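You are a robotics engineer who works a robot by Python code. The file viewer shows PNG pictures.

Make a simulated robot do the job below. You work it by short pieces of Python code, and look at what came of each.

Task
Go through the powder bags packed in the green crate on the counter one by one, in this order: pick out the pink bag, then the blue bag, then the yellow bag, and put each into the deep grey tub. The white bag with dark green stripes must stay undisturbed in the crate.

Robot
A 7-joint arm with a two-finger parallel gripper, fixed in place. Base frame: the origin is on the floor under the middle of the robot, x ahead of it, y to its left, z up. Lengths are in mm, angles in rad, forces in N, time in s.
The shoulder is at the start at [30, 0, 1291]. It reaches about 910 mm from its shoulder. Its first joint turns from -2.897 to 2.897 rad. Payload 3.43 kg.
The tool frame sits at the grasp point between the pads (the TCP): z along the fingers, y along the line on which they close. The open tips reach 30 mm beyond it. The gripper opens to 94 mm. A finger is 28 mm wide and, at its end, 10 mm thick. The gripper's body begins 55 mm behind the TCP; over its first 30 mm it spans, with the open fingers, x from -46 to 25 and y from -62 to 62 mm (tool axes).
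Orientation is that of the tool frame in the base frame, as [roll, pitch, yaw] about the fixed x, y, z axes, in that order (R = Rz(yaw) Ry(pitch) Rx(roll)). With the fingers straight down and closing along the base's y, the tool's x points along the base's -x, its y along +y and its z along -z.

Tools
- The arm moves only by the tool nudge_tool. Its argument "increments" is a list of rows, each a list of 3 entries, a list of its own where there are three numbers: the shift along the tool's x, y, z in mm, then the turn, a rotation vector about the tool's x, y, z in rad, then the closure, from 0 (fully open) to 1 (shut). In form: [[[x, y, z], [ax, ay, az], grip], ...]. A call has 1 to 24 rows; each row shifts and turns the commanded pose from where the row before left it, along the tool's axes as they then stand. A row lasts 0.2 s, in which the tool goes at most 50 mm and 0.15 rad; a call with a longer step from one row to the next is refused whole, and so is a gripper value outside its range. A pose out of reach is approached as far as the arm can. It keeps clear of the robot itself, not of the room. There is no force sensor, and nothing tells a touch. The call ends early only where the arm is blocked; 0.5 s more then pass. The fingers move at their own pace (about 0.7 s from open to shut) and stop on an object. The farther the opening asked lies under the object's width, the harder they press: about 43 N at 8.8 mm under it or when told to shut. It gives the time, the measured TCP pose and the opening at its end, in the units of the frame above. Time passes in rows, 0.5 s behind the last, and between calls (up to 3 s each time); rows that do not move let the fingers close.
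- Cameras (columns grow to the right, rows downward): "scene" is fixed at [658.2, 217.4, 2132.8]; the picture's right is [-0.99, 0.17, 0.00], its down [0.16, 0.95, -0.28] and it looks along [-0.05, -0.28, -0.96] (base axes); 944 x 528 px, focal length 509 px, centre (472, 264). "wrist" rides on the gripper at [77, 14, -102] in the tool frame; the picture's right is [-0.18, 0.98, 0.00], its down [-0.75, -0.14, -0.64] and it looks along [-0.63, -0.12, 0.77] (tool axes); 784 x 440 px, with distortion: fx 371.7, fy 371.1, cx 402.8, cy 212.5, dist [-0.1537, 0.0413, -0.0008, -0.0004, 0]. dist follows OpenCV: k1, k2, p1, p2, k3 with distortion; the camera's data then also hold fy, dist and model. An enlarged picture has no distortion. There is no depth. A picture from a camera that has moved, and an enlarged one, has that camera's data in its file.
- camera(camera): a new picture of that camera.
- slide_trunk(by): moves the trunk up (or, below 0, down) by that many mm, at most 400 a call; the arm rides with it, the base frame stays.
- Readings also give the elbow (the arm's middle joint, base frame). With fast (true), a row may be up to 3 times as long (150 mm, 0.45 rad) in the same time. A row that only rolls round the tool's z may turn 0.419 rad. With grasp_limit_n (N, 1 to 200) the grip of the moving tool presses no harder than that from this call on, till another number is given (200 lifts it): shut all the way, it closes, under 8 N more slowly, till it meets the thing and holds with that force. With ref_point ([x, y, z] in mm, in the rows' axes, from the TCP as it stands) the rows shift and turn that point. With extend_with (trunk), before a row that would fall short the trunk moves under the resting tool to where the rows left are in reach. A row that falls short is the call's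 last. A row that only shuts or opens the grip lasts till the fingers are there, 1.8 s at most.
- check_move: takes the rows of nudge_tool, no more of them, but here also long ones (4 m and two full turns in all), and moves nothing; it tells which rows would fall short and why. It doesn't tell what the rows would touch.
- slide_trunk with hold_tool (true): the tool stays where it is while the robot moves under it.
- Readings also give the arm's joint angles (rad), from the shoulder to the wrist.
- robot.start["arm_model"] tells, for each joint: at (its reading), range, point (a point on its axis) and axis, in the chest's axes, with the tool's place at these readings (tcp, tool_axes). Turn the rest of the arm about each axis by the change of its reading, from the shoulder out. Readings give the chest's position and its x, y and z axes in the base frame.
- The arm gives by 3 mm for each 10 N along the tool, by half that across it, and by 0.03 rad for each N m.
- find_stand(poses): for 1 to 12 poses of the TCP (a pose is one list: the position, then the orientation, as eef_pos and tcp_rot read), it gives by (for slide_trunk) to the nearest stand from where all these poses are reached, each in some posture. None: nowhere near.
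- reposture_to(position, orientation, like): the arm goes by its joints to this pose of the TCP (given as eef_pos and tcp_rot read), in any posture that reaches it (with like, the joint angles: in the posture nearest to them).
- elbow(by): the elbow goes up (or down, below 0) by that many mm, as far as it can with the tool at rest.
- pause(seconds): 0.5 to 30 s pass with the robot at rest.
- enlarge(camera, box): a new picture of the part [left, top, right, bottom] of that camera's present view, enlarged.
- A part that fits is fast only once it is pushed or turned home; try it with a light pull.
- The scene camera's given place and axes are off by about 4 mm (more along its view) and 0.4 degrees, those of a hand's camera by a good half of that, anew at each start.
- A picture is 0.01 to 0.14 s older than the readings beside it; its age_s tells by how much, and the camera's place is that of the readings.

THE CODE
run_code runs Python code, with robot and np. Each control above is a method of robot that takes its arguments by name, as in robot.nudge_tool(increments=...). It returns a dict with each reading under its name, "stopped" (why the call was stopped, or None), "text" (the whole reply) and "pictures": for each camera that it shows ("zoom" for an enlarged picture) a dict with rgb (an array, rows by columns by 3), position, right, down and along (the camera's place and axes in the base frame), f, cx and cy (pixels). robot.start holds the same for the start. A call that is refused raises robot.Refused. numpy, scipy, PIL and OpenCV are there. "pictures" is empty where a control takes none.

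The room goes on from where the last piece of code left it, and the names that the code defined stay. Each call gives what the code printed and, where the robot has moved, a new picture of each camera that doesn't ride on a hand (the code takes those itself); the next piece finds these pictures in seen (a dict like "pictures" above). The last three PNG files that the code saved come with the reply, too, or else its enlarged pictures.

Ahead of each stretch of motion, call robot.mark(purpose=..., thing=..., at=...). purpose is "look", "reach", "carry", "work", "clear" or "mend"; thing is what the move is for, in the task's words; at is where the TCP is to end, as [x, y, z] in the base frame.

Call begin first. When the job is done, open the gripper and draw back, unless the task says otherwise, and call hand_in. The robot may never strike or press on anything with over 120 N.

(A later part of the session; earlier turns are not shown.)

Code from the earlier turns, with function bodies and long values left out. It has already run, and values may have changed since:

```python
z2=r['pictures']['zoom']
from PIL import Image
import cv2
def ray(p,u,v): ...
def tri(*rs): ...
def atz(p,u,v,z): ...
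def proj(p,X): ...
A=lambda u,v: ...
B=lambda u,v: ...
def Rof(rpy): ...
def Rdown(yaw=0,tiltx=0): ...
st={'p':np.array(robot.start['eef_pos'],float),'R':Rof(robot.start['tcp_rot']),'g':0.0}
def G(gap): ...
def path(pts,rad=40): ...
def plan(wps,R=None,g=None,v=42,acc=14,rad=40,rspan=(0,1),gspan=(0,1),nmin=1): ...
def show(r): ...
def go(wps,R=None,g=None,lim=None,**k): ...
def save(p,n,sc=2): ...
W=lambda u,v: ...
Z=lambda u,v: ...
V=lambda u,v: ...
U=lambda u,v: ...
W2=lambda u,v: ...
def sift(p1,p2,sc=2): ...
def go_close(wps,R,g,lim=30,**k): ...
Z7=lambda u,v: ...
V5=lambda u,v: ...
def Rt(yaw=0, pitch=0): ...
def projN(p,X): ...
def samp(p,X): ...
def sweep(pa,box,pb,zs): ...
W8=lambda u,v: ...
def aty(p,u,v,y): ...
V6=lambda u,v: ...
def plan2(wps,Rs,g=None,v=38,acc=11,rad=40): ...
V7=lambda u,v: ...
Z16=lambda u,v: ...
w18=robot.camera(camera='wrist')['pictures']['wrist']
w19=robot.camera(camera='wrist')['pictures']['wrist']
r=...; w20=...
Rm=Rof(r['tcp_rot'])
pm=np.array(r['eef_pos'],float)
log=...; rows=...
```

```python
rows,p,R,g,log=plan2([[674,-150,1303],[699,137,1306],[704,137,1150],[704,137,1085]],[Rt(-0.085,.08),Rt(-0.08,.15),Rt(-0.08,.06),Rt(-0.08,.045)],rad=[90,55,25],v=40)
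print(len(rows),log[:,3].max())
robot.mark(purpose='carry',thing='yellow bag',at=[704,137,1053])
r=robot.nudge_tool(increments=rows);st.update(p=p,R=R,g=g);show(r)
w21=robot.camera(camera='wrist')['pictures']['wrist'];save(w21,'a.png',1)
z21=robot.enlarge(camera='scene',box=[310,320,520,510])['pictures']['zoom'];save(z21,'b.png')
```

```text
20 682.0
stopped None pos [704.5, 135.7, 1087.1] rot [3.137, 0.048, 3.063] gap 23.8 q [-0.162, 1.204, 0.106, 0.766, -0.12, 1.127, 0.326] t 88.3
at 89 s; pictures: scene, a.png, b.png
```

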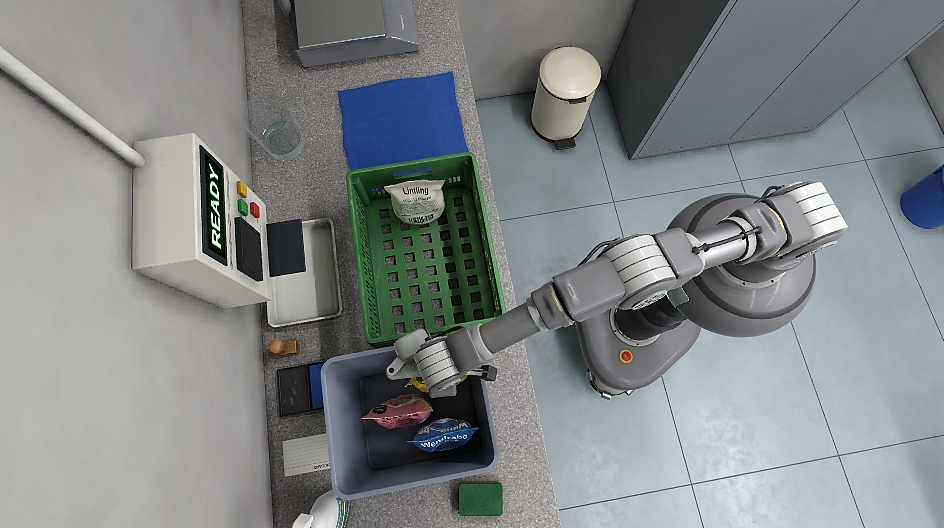

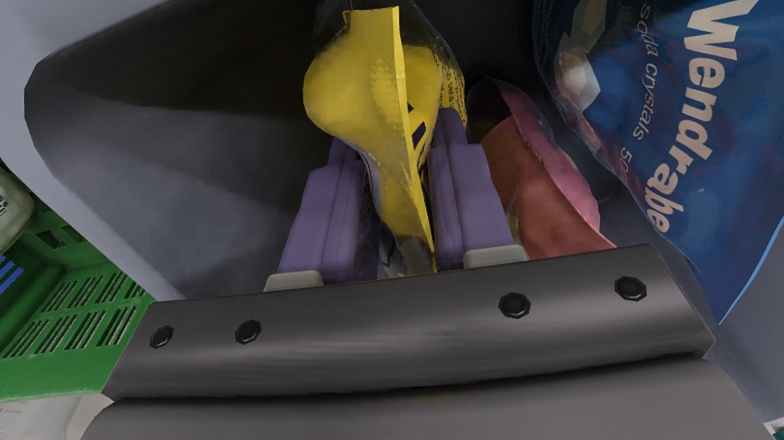

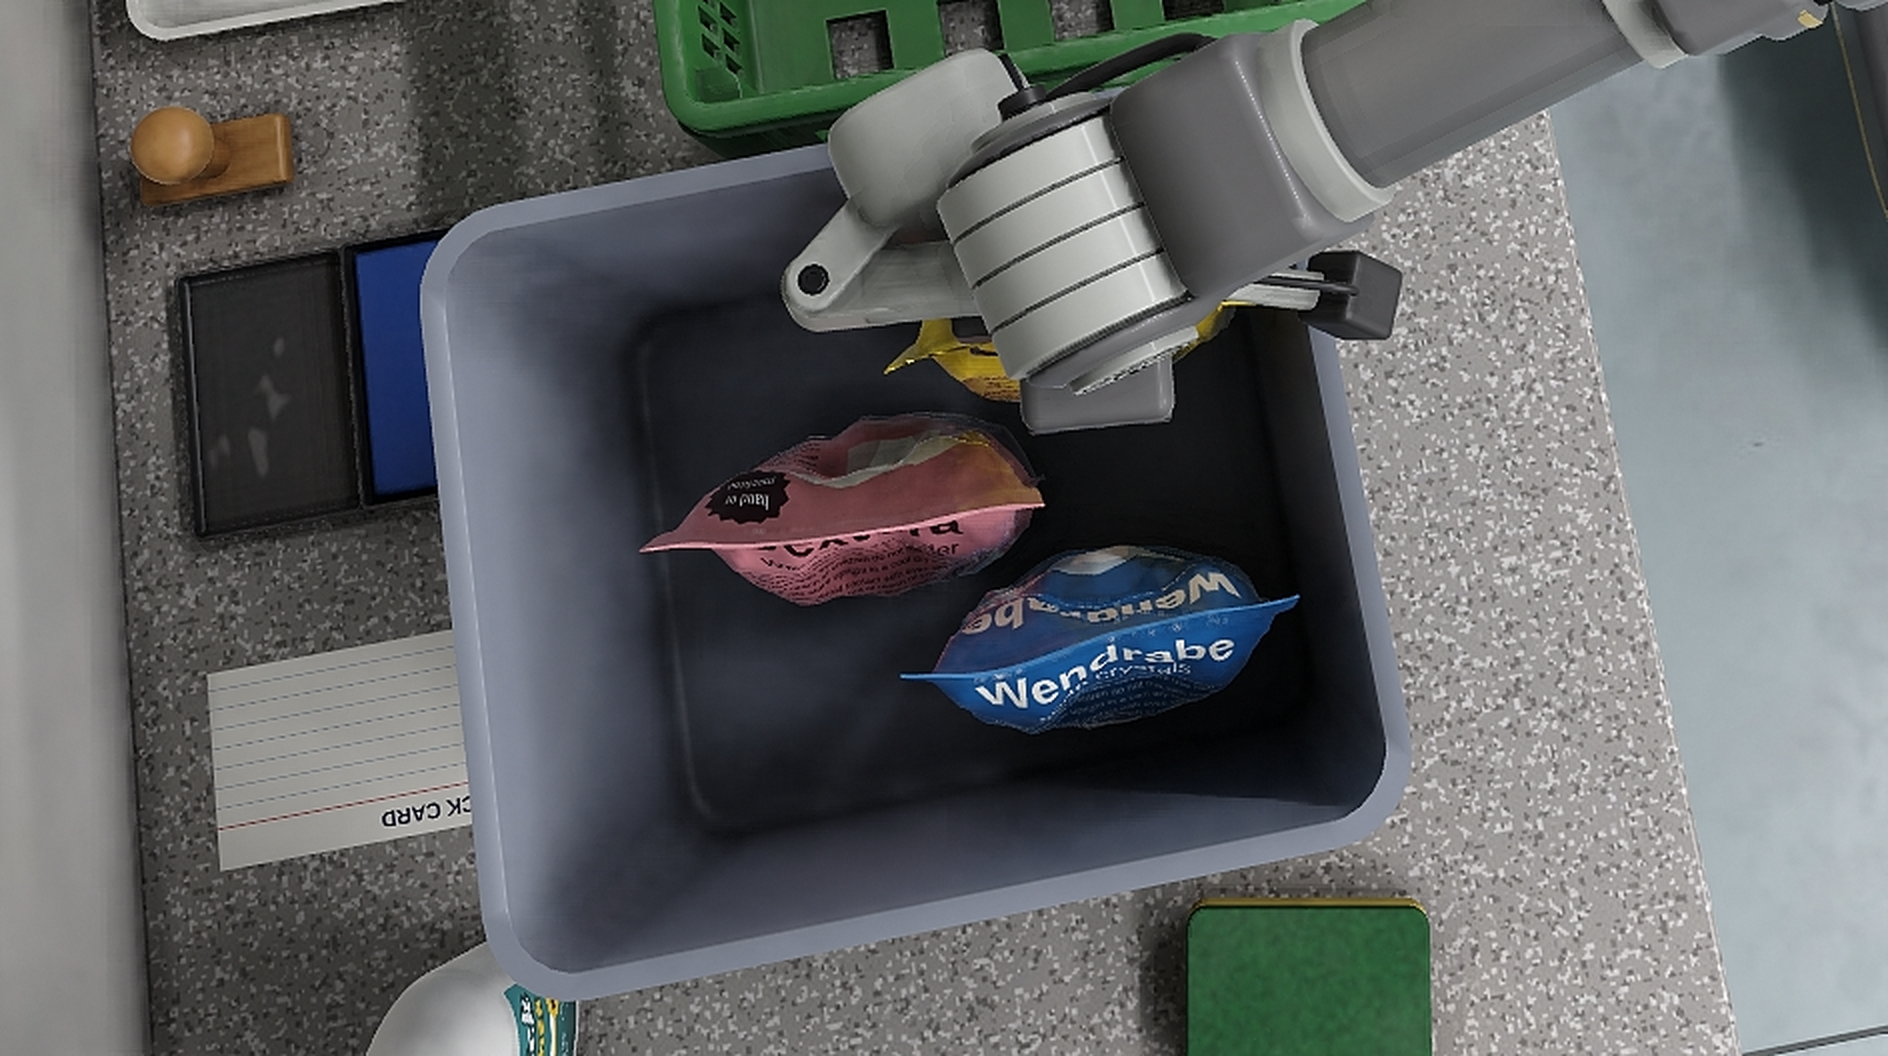

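```python
st['p']=np.array(r['eef_pos'],float)
r=go([[704.5,136,1053]],v=13,acc=6)
robot.mark(purpose='clear',thing='yellow bag',at=[704,136,1053])
rows=[[[0,0,0],[0,0,0],G(gp)] for gp in (44,70)]
r=robot.nudge_tool(increments=rows);show(r);st['g']=G(70)
w22=robot.camera(camera='wrist')['pictures']['wrist'];save(w22,'a.png',1)
z22=robot.enlarge(camera='scene',box=[310,320,520,510])['pictures']['zoom'];save(z22,'b.png',1)
```

```text
5 rows; cmd [ 704.5  136.  1053. ]
stopped None pos [702.9, 135.9, 1051.5] rot [3.139, 0.046, 3.065] gap 23.8 q [-0.166, 1.257, 0.103, 0.761, -0.122, 1.08, 0.328] t 93.9
stopped None pos [702.2, 136.8, 1052.7] rot [3.139, 0.046, 3.065] gap 70.0 q [-0.166, 1.258, 0.103, 0.759, -0.122, 1.08, 0.326] t 95.1
at 95 s; pictures: scene, a.png, b.png
```

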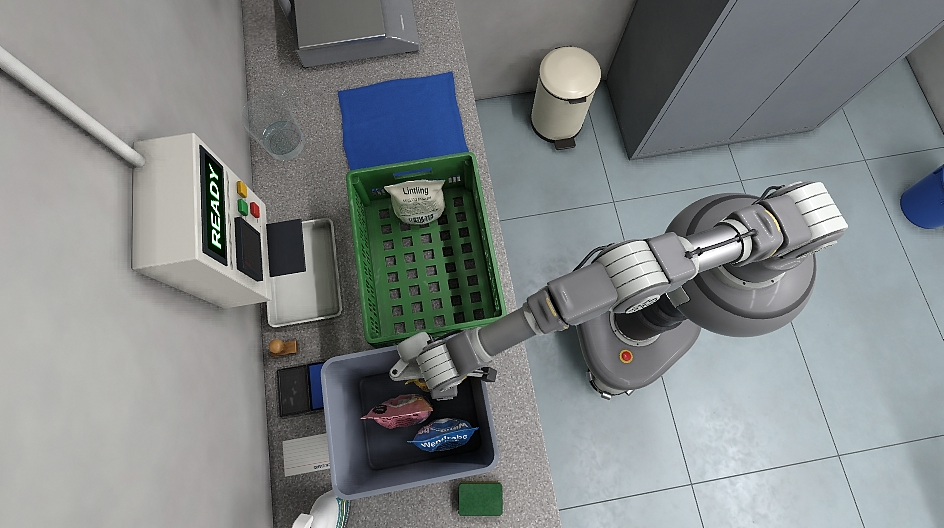

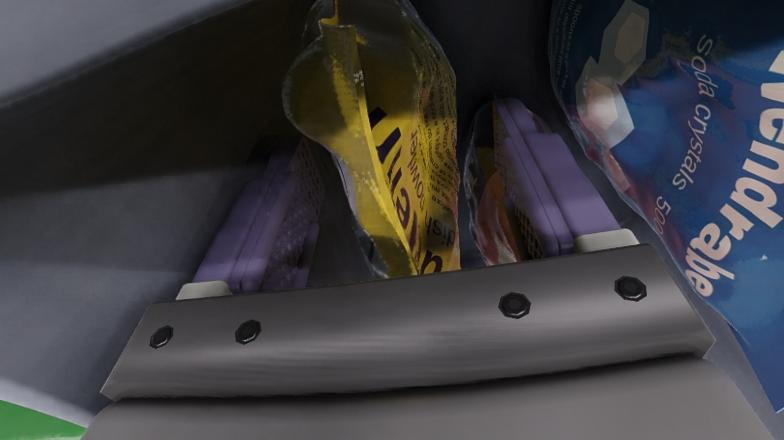

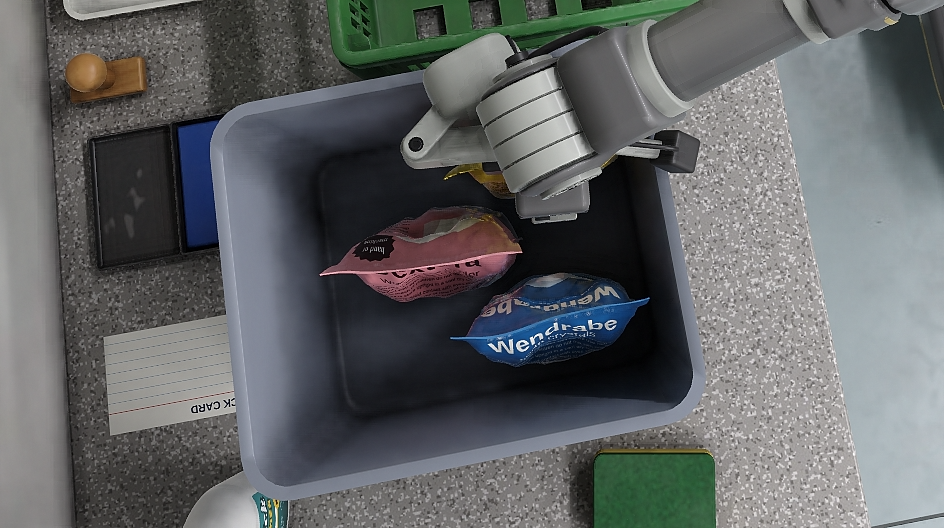

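```python
st['p']=np.array(r['eef_pos'],float)
robot.mark(purpose='clear',thing='yellow bag',at=[570,115,1290])
r=go([[697,137,1225],[570,115,1290]],g=0.0,v=38,acc=11,rad=45,gspan=(0.42,.8))
za=robot.enlarge(camera='scene',box=[310,320,520,510])['pictures']['zoom'];save(za,'a.png',1)
zb=robot.enlarge(camera='scene',box=[370,165,490,285])['pictures']['zoom']
zc=robot.enlarge(camera='scene',box=[370,165,490,335])['pictures']['zoom']
Image.fromarray(np.vstack([z2['rgb'][:300],zc['rgb'][:300]])).save('b.png')
w23=robot.camera(camera='wrist')['pictures']['wrist'];save(w23,'c.png',1)
a=cv2.cvtColor(z2['rgb'],cv2.COLOR_RGB2GRAY).astype(np.float32)[30:160,320:530];b=cv2.cvtColor(zc['rgb'],cv2.COLOR_RGB2GRAY).astype(np.float32)[30:160,320:530]
print('white bag shift px',cv2.phaseCorrelate(a,b))
```

```text
12 rows; cmd [ 570.  115. 1290.]
stopped None pos [569.4, 115.3, 1290.5] rot [3.141, 0.05, 3.065] gap 94.1 q [-0.112, 0.532, 0.154, 1.421, -0.101, 1.147, 0.36] t 98.0
white bag shift px ((-0.009577180205297964, 0.42891012487780245), 0.9405937243227442)
at 98 s; pictures: scene, a.png, b.png, c.png
```

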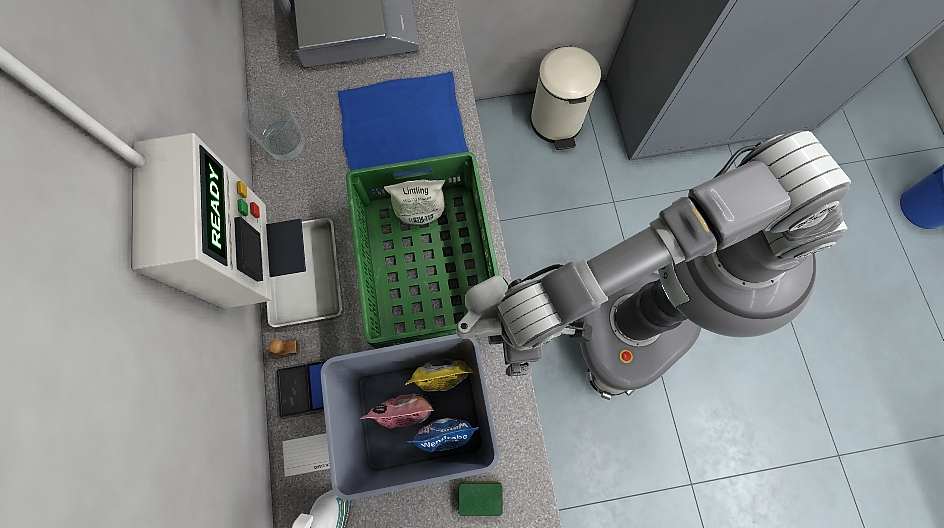

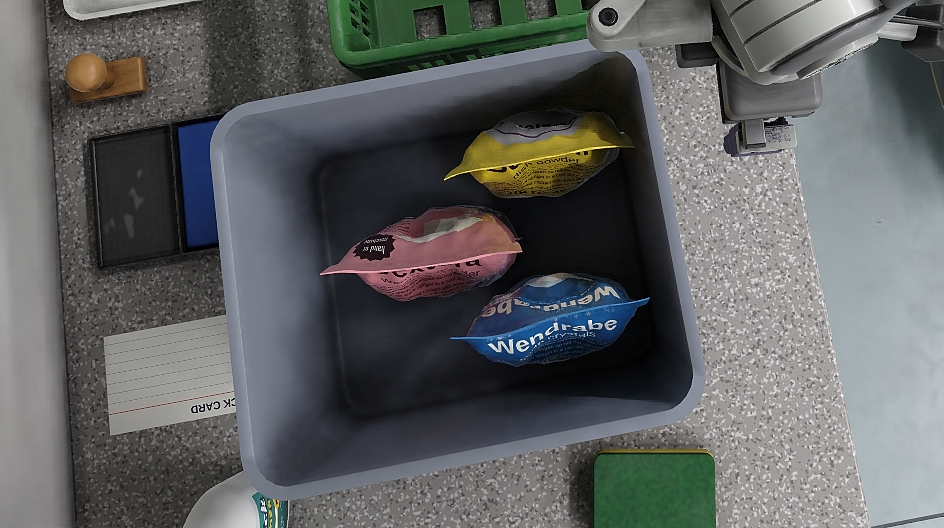

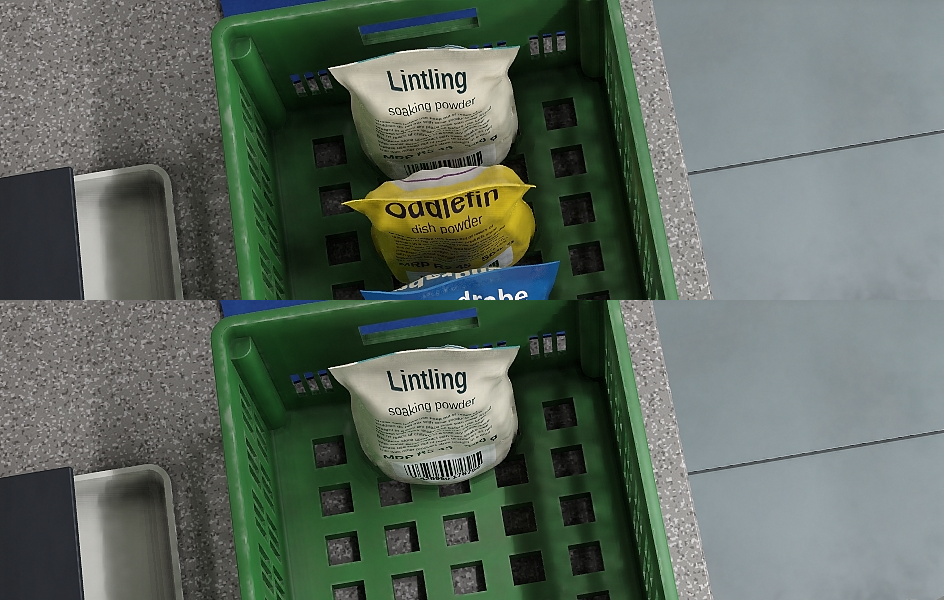

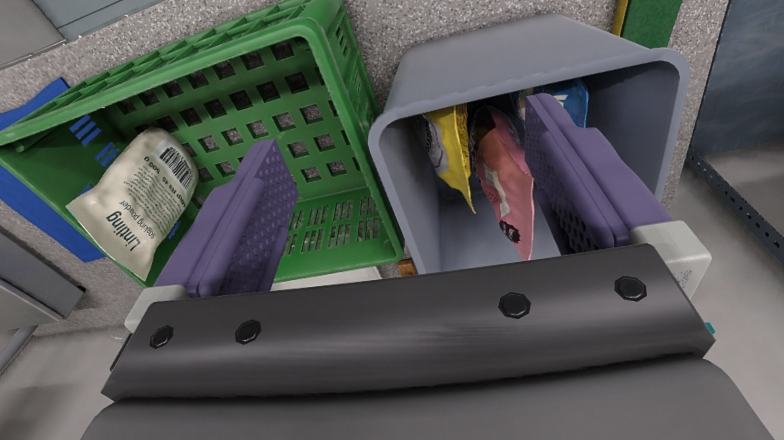

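Request:
hand_in()

```text
Handed in.
```

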